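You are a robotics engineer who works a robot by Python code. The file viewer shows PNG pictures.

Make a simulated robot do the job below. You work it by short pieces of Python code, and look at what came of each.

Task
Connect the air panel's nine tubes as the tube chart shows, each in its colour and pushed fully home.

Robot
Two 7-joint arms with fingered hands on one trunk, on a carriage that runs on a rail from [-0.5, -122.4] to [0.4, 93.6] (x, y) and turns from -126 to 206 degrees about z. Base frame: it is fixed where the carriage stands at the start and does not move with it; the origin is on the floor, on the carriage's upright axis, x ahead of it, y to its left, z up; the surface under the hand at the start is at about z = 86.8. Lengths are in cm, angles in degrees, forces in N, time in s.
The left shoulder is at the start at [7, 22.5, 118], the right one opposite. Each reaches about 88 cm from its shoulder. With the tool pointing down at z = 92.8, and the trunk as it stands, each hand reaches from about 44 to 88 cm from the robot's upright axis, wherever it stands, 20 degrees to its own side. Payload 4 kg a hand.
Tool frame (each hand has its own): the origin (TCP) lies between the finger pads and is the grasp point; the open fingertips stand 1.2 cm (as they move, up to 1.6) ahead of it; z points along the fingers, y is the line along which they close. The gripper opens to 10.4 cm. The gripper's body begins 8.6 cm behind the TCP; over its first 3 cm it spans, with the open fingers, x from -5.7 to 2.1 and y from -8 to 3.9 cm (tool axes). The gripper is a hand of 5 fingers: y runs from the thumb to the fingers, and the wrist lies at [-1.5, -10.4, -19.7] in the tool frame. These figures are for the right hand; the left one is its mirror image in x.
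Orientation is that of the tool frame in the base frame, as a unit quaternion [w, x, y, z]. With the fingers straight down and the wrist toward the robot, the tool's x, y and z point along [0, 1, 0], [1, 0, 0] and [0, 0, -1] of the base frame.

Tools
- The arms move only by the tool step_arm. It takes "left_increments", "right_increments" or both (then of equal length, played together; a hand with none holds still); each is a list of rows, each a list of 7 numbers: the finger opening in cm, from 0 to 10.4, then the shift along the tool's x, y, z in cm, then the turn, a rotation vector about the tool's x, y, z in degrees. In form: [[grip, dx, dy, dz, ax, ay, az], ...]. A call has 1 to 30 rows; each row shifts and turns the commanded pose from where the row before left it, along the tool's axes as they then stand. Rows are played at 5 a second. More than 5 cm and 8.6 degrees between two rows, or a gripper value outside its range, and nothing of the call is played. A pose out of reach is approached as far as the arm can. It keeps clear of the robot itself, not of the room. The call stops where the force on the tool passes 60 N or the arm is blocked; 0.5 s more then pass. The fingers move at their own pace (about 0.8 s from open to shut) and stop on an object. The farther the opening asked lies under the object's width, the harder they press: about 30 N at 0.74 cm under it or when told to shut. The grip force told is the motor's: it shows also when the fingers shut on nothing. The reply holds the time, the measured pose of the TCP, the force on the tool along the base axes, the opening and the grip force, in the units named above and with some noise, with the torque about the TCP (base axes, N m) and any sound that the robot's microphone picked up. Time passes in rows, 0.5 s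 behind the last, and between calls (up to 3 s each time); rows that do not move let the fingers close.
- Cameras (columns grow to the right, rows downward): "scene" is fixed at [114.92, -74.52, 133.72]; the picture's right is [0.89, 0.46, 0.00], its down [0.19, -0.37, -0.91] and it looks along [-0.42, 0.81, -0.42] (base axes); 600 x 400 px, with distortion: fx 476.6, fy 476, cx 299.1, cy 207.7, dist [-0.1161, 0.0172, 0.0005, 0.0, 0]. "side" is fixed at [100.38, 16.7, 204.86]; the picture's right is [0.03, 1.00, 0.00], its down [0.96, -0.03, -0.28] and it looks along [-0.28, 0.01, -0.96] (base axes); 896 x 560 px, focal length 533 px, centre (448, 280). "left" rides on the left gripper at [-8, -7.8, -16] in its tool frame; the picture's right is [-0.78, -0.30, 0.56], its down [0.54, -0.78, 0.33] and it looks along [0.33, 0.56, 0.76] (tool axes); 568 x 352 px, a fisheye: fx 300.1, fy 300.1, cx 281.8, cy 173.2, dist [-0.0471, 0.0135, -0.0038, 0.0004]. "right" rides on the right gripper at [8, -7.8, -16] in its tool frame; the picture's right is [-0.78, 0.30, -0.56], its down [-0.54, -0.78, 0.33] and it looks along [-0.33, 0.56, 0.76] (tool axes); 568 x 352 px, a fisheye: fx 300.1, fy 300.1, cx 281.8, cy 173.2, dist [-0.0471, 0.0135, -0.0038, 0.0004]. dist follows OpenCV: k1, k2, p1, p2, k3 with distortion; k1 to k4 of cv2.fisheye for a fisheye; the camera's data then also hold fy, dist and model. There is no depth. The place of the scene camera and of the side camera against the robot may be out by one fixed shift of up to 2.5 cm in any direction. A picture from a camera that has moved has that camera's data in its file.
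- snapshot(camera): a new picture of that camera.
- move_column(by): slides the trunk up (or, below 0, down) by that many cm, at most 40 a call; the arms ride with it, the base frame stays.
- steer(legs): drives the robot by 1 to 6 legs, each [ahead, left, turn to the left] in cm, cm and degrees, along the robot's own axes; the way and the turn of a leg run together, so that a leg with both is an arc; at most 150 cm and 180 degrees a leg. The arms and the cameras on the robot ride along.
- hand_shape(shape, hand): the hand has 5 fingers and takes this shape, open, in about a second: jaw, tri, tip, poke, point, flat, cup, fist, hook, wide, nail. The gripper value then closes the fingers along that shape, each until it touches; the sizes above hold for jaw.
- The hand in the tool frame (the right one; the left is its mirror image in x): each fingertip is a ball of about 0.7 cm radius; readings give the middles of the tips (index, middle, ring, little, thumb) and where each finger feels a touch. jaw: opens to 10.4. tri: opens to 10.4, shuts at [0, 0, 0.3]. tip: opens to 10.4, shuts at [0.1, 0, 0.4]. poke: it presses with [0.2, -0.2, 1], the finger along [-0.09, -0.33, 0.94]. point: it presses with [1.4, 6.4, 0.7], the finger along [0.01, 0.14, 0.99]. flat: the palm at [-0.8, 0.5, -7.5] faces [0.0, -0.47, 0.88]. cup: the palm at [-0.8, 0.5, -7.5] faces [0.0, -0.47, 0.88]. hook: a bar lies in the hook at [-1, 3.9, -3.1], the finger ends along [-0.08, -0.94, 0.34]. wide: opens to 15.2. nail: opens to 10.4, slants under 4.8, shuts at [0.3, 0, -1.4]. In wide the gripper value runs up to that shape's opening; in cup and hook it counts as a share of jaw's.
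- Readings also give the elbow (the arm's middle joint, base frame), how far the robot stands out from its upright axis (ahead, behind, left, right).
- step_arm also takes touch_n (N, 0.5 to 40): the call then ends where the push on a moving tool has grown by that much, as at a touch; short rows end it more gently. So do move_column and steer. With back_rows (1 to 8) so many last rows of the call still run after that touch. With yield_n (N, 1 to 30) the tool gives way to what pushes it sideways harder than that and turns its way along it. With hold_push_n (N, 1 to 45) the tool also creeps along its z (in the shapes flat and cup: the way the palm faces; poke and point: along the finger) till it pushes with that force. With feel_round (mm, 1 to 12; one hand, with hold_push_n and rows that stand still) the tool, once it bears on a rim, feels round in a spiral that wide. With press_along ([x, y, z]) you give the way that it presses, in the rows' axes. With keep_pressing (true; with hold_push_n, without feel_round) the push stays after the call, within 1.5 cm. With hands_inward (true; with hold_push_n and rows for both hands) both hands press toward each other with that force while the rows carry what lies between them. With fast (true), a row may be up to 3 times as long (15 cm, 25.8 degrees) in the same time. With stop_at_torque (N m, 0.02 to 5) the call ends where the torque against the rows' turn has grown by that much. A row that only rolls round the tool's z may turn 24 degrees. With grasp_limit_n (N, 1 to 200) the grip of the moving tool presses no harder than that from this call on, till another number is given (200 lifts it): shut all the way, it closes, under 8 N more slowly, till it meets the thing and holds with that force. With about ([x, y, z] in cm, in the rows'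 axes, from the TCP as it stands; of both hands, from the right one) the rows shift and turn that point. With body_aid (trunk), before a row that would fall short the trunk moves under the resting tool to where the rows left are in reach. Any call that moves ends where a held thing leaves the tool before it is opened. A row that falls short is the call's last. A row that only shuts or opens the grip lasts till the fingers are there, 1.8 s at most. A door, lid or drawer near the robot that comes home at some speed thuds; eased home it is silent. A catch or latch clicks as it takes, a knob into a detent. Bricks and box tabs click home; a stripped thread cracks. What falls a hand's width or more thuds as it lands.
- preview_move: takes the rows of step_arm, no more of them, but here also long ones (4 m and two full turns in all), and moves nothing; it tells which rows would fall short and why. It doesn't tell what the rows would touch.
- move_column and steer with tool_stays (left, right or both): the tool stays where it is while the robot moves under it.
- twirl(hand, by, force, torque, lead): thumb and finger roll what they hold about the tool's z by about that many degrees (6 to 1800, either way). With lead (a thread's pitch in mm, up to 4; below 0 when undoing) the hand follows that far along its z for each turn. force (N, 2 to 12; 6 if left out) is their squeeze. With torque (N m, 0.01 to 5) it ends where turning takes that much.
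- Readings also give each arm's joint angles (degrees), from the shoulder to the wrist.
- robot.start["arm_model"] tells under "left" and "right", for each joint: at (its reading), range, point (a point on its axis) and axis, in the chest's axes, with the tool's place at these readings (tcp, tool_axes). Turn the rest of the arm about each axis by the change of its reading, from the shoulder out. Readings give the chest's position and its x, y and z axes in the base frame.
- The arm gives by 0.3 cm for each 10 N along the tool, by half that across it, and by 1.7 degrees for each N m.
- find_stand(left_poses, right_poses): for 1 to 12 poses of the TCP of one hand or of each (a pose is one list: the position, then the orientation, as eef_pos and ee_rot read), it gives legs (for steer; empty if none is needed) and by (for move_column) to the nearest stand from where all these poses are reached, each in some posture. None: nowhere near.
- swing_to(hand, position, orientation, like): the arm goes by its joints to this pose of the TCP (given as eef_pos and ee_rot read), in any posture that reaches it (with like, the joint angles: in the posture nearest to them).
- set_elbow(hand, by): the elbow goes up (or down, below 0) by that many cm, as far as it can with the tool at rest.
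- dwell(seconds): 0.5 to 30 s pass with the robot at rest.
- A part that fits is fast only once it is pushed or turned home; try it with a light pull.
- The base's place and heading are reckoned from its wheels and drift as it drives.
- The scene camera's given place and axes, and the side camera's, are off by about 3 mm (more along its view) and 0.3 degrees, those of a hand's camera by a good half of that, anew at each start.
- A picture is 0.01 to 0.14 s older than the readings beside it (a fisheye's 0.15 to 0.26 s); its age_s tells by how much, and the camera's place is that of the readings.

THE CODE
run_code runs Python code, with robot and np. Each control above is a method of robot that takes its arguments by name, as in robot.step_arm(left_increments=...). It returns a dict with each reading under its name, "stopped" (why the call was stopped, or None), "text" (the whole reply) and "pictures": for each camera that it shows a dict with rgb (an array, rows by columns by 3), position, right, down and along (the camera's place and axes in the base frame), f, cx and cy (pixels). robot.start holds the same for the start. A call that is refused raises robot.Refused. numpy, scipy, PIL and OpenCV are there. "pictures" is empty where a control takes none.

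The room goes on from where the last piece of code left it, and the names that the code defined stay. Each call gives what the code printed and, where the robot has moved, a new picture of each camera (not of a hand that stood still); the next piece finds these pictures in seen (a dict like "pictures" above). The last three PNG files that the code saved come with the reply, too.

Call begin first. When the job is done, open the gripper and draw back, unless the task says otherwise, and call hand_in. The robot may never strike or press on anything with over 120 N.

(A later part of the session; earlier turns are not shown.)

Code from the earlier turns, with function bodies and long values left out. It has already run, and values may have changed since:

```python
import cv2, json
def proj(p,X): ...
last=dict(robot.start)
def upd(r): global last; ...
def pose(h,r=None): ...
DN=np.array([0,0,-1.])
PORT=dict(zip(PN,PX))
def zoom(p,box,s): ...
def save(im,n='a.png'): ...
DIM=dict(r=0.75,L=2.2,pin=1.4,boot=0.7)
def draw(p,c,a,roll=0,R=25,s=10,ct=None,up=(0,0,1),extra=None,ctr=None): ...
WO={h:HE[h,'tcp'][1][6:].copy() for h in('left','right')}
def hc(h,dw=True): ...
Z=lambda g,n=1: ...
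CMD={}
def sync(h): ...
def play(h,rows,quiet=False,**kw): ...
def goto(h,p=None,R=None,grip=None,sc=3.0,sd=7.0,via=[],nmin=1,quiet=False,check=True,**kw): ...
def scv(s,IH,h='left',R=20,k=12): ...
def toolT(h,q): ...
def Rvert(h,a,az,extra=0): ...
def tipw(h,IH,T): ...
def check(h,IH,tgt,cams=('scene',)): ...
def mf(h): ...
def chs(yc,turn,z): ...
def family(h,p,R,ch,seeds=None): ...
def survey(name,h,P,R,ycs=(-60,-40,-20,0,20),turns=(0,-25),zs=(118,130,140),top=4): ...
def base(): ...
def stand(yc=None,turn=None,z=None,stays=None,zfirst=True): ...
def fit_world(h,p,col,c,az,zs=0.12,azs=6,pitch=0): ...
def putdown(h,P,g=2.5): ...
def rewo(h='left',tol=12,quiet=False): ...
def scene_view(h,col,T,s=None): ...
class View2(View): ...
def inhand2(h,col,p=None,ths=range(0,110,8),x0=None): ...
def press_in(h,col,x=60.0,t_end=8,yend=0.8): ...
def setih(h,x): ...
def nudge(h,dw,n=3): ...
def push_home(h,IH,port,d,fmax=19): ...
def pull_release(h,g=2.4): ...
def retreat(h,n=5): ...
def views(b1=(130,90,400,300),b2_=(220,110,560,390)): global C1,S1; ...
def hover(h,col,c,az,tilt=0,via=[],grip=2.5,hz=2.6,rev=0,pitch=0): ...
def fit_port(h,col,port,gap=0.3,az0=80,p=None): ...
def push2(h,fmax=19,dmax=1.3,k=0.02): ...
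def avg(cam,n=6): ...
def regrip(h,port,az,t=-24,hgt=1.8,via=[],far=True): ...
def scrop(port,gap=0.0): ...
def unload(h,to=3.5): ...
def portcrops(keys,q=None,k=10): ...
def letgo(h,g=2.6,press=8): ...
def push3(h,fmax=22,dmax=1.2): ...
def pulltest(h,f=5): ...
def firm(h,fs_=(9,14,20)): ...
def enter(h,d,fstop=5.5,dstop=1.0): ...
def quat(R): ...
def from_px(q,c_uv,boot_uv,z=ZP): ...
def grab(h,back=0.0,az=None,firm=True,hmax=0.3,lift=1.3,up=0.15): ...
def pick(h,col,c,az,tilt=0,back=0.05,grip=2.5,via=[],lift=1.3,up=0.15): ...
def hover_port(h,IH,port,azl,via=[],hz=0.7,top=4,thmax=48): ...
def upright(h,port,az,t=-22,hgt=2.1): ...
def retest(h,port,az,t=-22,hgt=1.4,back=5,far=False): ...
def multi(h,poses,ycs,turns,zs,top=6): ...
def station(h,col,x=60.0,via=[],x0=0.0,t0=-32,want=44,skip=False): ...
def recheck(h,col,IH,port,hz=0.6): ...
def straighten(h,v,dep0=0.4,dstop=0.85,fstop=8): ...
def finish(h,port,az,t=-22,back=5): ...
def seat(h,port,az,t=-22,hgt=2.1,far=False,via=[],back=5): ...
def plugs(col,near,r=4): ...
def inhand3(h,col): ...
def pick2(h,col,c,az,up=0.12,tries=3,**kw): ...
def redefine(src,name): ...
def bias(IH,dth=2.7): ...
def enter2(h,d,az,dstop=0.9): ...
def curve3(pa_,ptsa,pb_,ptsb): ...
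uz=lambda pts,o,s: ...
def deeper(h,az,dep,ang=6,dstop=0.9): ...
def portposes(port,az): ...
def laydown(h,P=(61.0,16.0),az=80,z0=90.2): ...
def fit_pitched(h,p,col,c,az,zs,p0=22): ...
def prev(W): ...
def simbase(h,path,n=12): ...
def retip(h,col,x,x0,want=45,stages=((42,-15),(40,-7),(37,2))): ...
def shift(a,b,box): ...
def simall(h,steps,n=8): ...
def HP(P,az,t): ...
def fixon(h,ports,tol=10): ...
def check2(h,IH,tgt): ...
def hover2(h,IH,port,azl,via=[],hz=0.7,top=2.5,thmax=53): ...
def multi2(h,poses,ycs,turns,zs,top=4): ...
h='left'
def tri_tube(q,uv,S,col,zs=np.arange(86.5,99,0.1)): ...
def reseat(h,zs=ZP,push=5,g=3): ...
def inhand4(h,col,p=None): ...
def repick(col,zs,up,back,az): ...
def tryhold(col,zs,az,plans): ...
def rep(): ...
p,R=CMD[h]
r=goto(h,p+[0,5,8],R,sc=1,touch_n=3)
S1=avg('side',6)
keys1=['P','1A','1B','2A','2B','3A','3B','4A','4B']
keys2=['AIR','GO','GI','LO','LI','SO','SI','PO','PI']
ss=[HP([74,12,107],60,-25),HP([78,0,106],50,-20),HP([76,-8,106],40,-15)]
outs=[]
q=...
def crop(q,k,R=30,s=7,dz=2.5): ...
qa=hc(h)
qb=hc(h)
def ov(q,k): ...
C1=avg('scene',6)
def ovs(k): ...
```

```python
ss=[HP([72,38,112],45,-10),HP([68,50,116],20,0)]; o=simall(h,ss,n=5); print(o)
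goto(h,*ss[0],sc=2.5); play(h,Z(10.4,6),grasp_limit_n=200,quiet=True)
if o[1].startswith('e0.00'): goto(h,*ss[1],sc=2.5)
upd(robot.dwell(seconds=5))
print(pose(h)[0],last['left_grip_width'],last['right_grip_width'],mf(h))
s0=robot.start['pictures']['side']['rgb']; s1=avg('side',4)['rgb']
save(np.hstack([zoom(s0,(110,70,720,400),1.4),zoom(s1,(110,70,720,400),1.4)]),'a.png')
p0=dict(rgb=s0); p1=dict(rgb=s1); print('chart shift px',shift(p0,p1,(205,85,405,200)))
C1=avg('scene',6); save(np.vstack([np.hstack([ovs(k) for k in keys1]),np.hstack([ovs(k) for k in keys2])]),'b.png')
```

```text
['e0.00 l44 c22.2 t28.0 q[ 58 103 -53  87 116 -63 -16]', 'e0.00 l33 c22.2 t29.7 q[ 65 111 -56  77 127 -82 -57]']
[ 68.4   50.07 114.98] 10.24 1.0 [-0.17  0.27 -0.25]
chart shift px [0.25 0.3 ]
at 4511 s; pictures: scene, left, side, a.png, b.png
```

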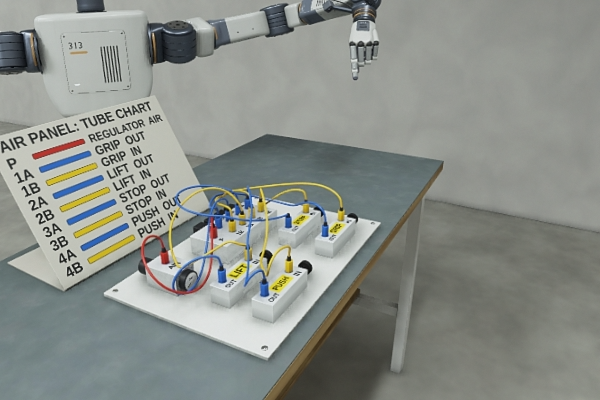

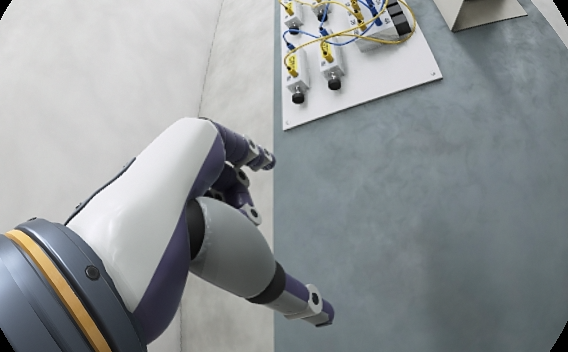

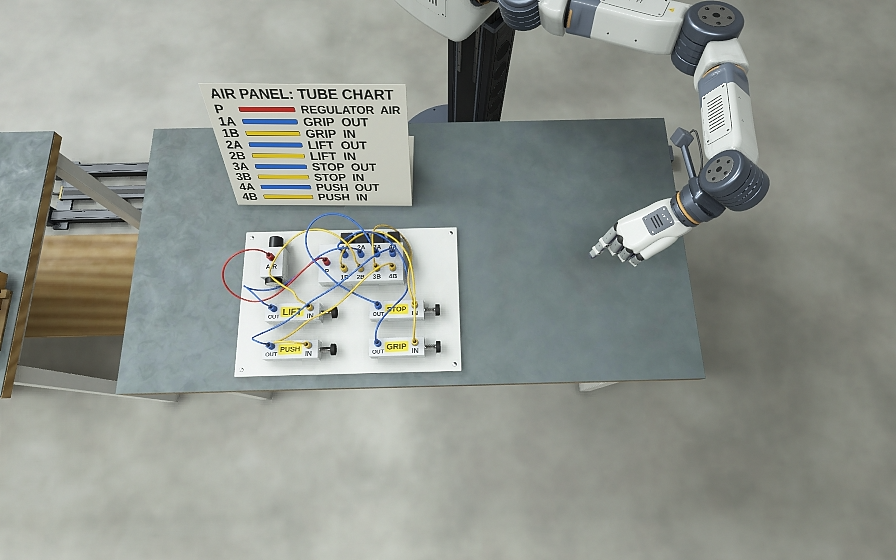

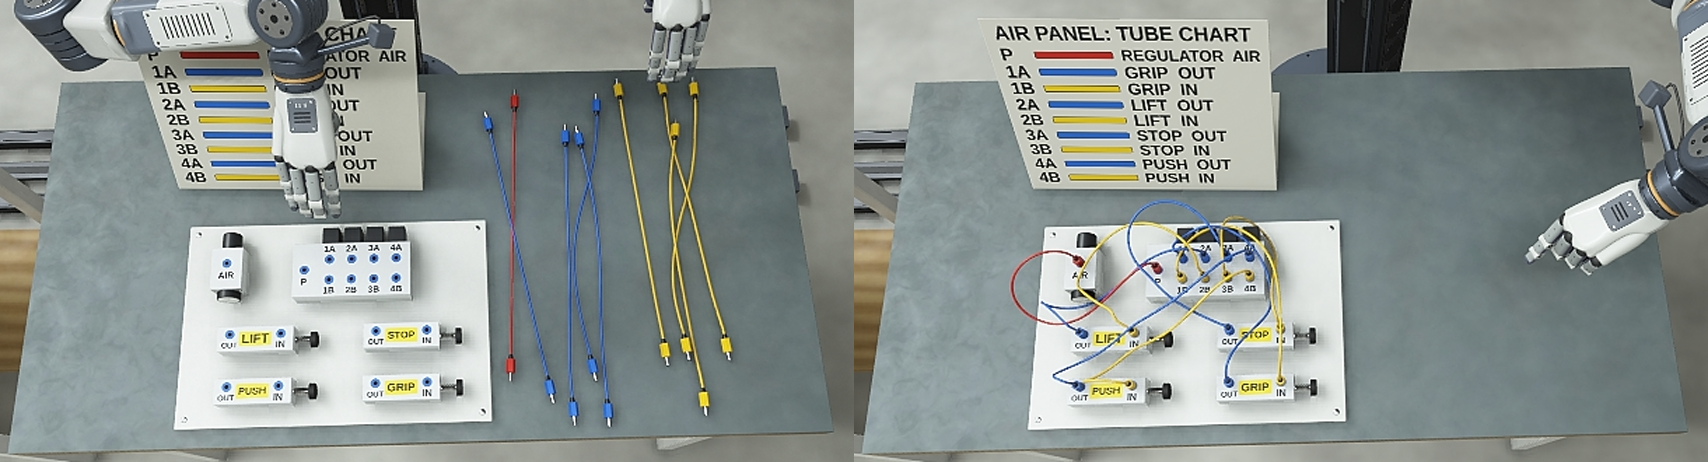

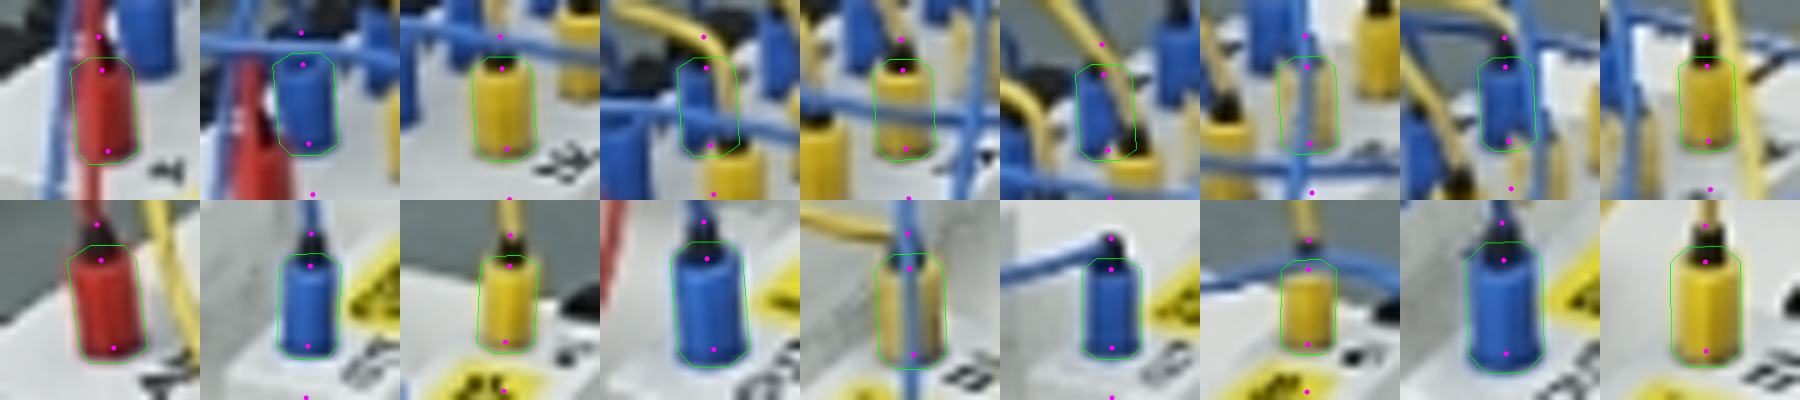

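```python
sync('right'); play('right',Z(10.4,6),quiet=True); print(last['left_grip_width'],last['right_grip_width'],pose('right')[0],last['right_ft_force'])
```

```text
10.24 10.4 [-14.12 -42.01 119.12] [-0.1, -0.2, -0.3]
at 4513 s; pictures: scene, right, side
```

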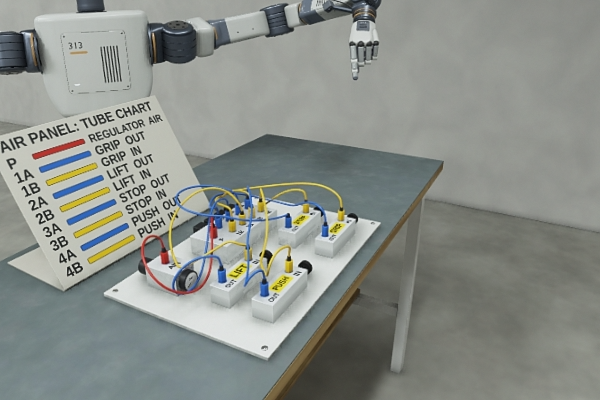

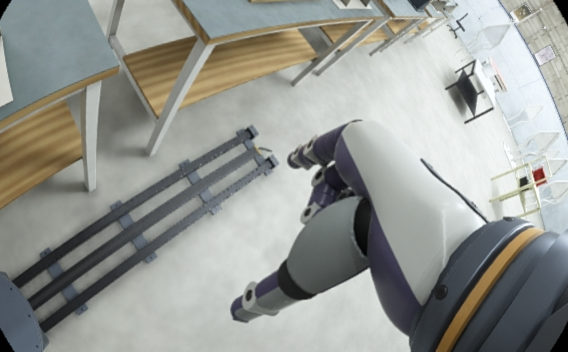

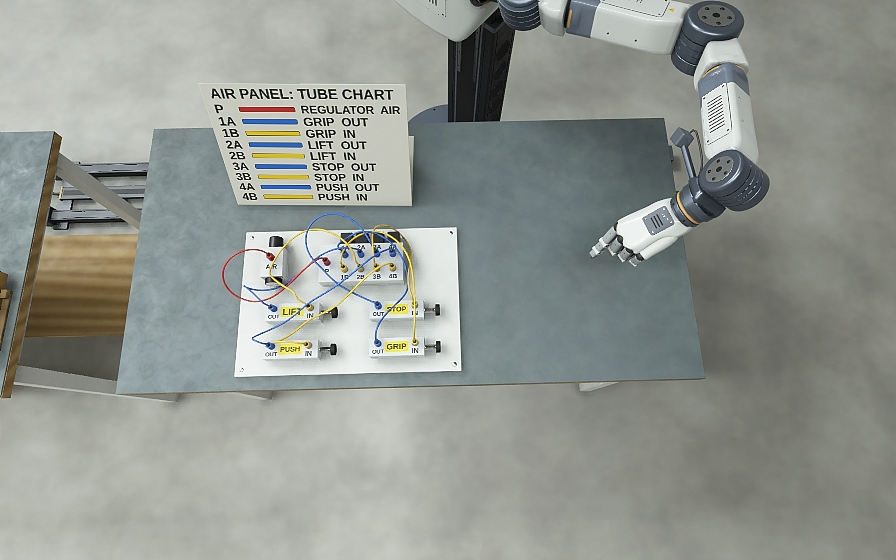

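Request:
hand_in()

```text
Handed in.
```

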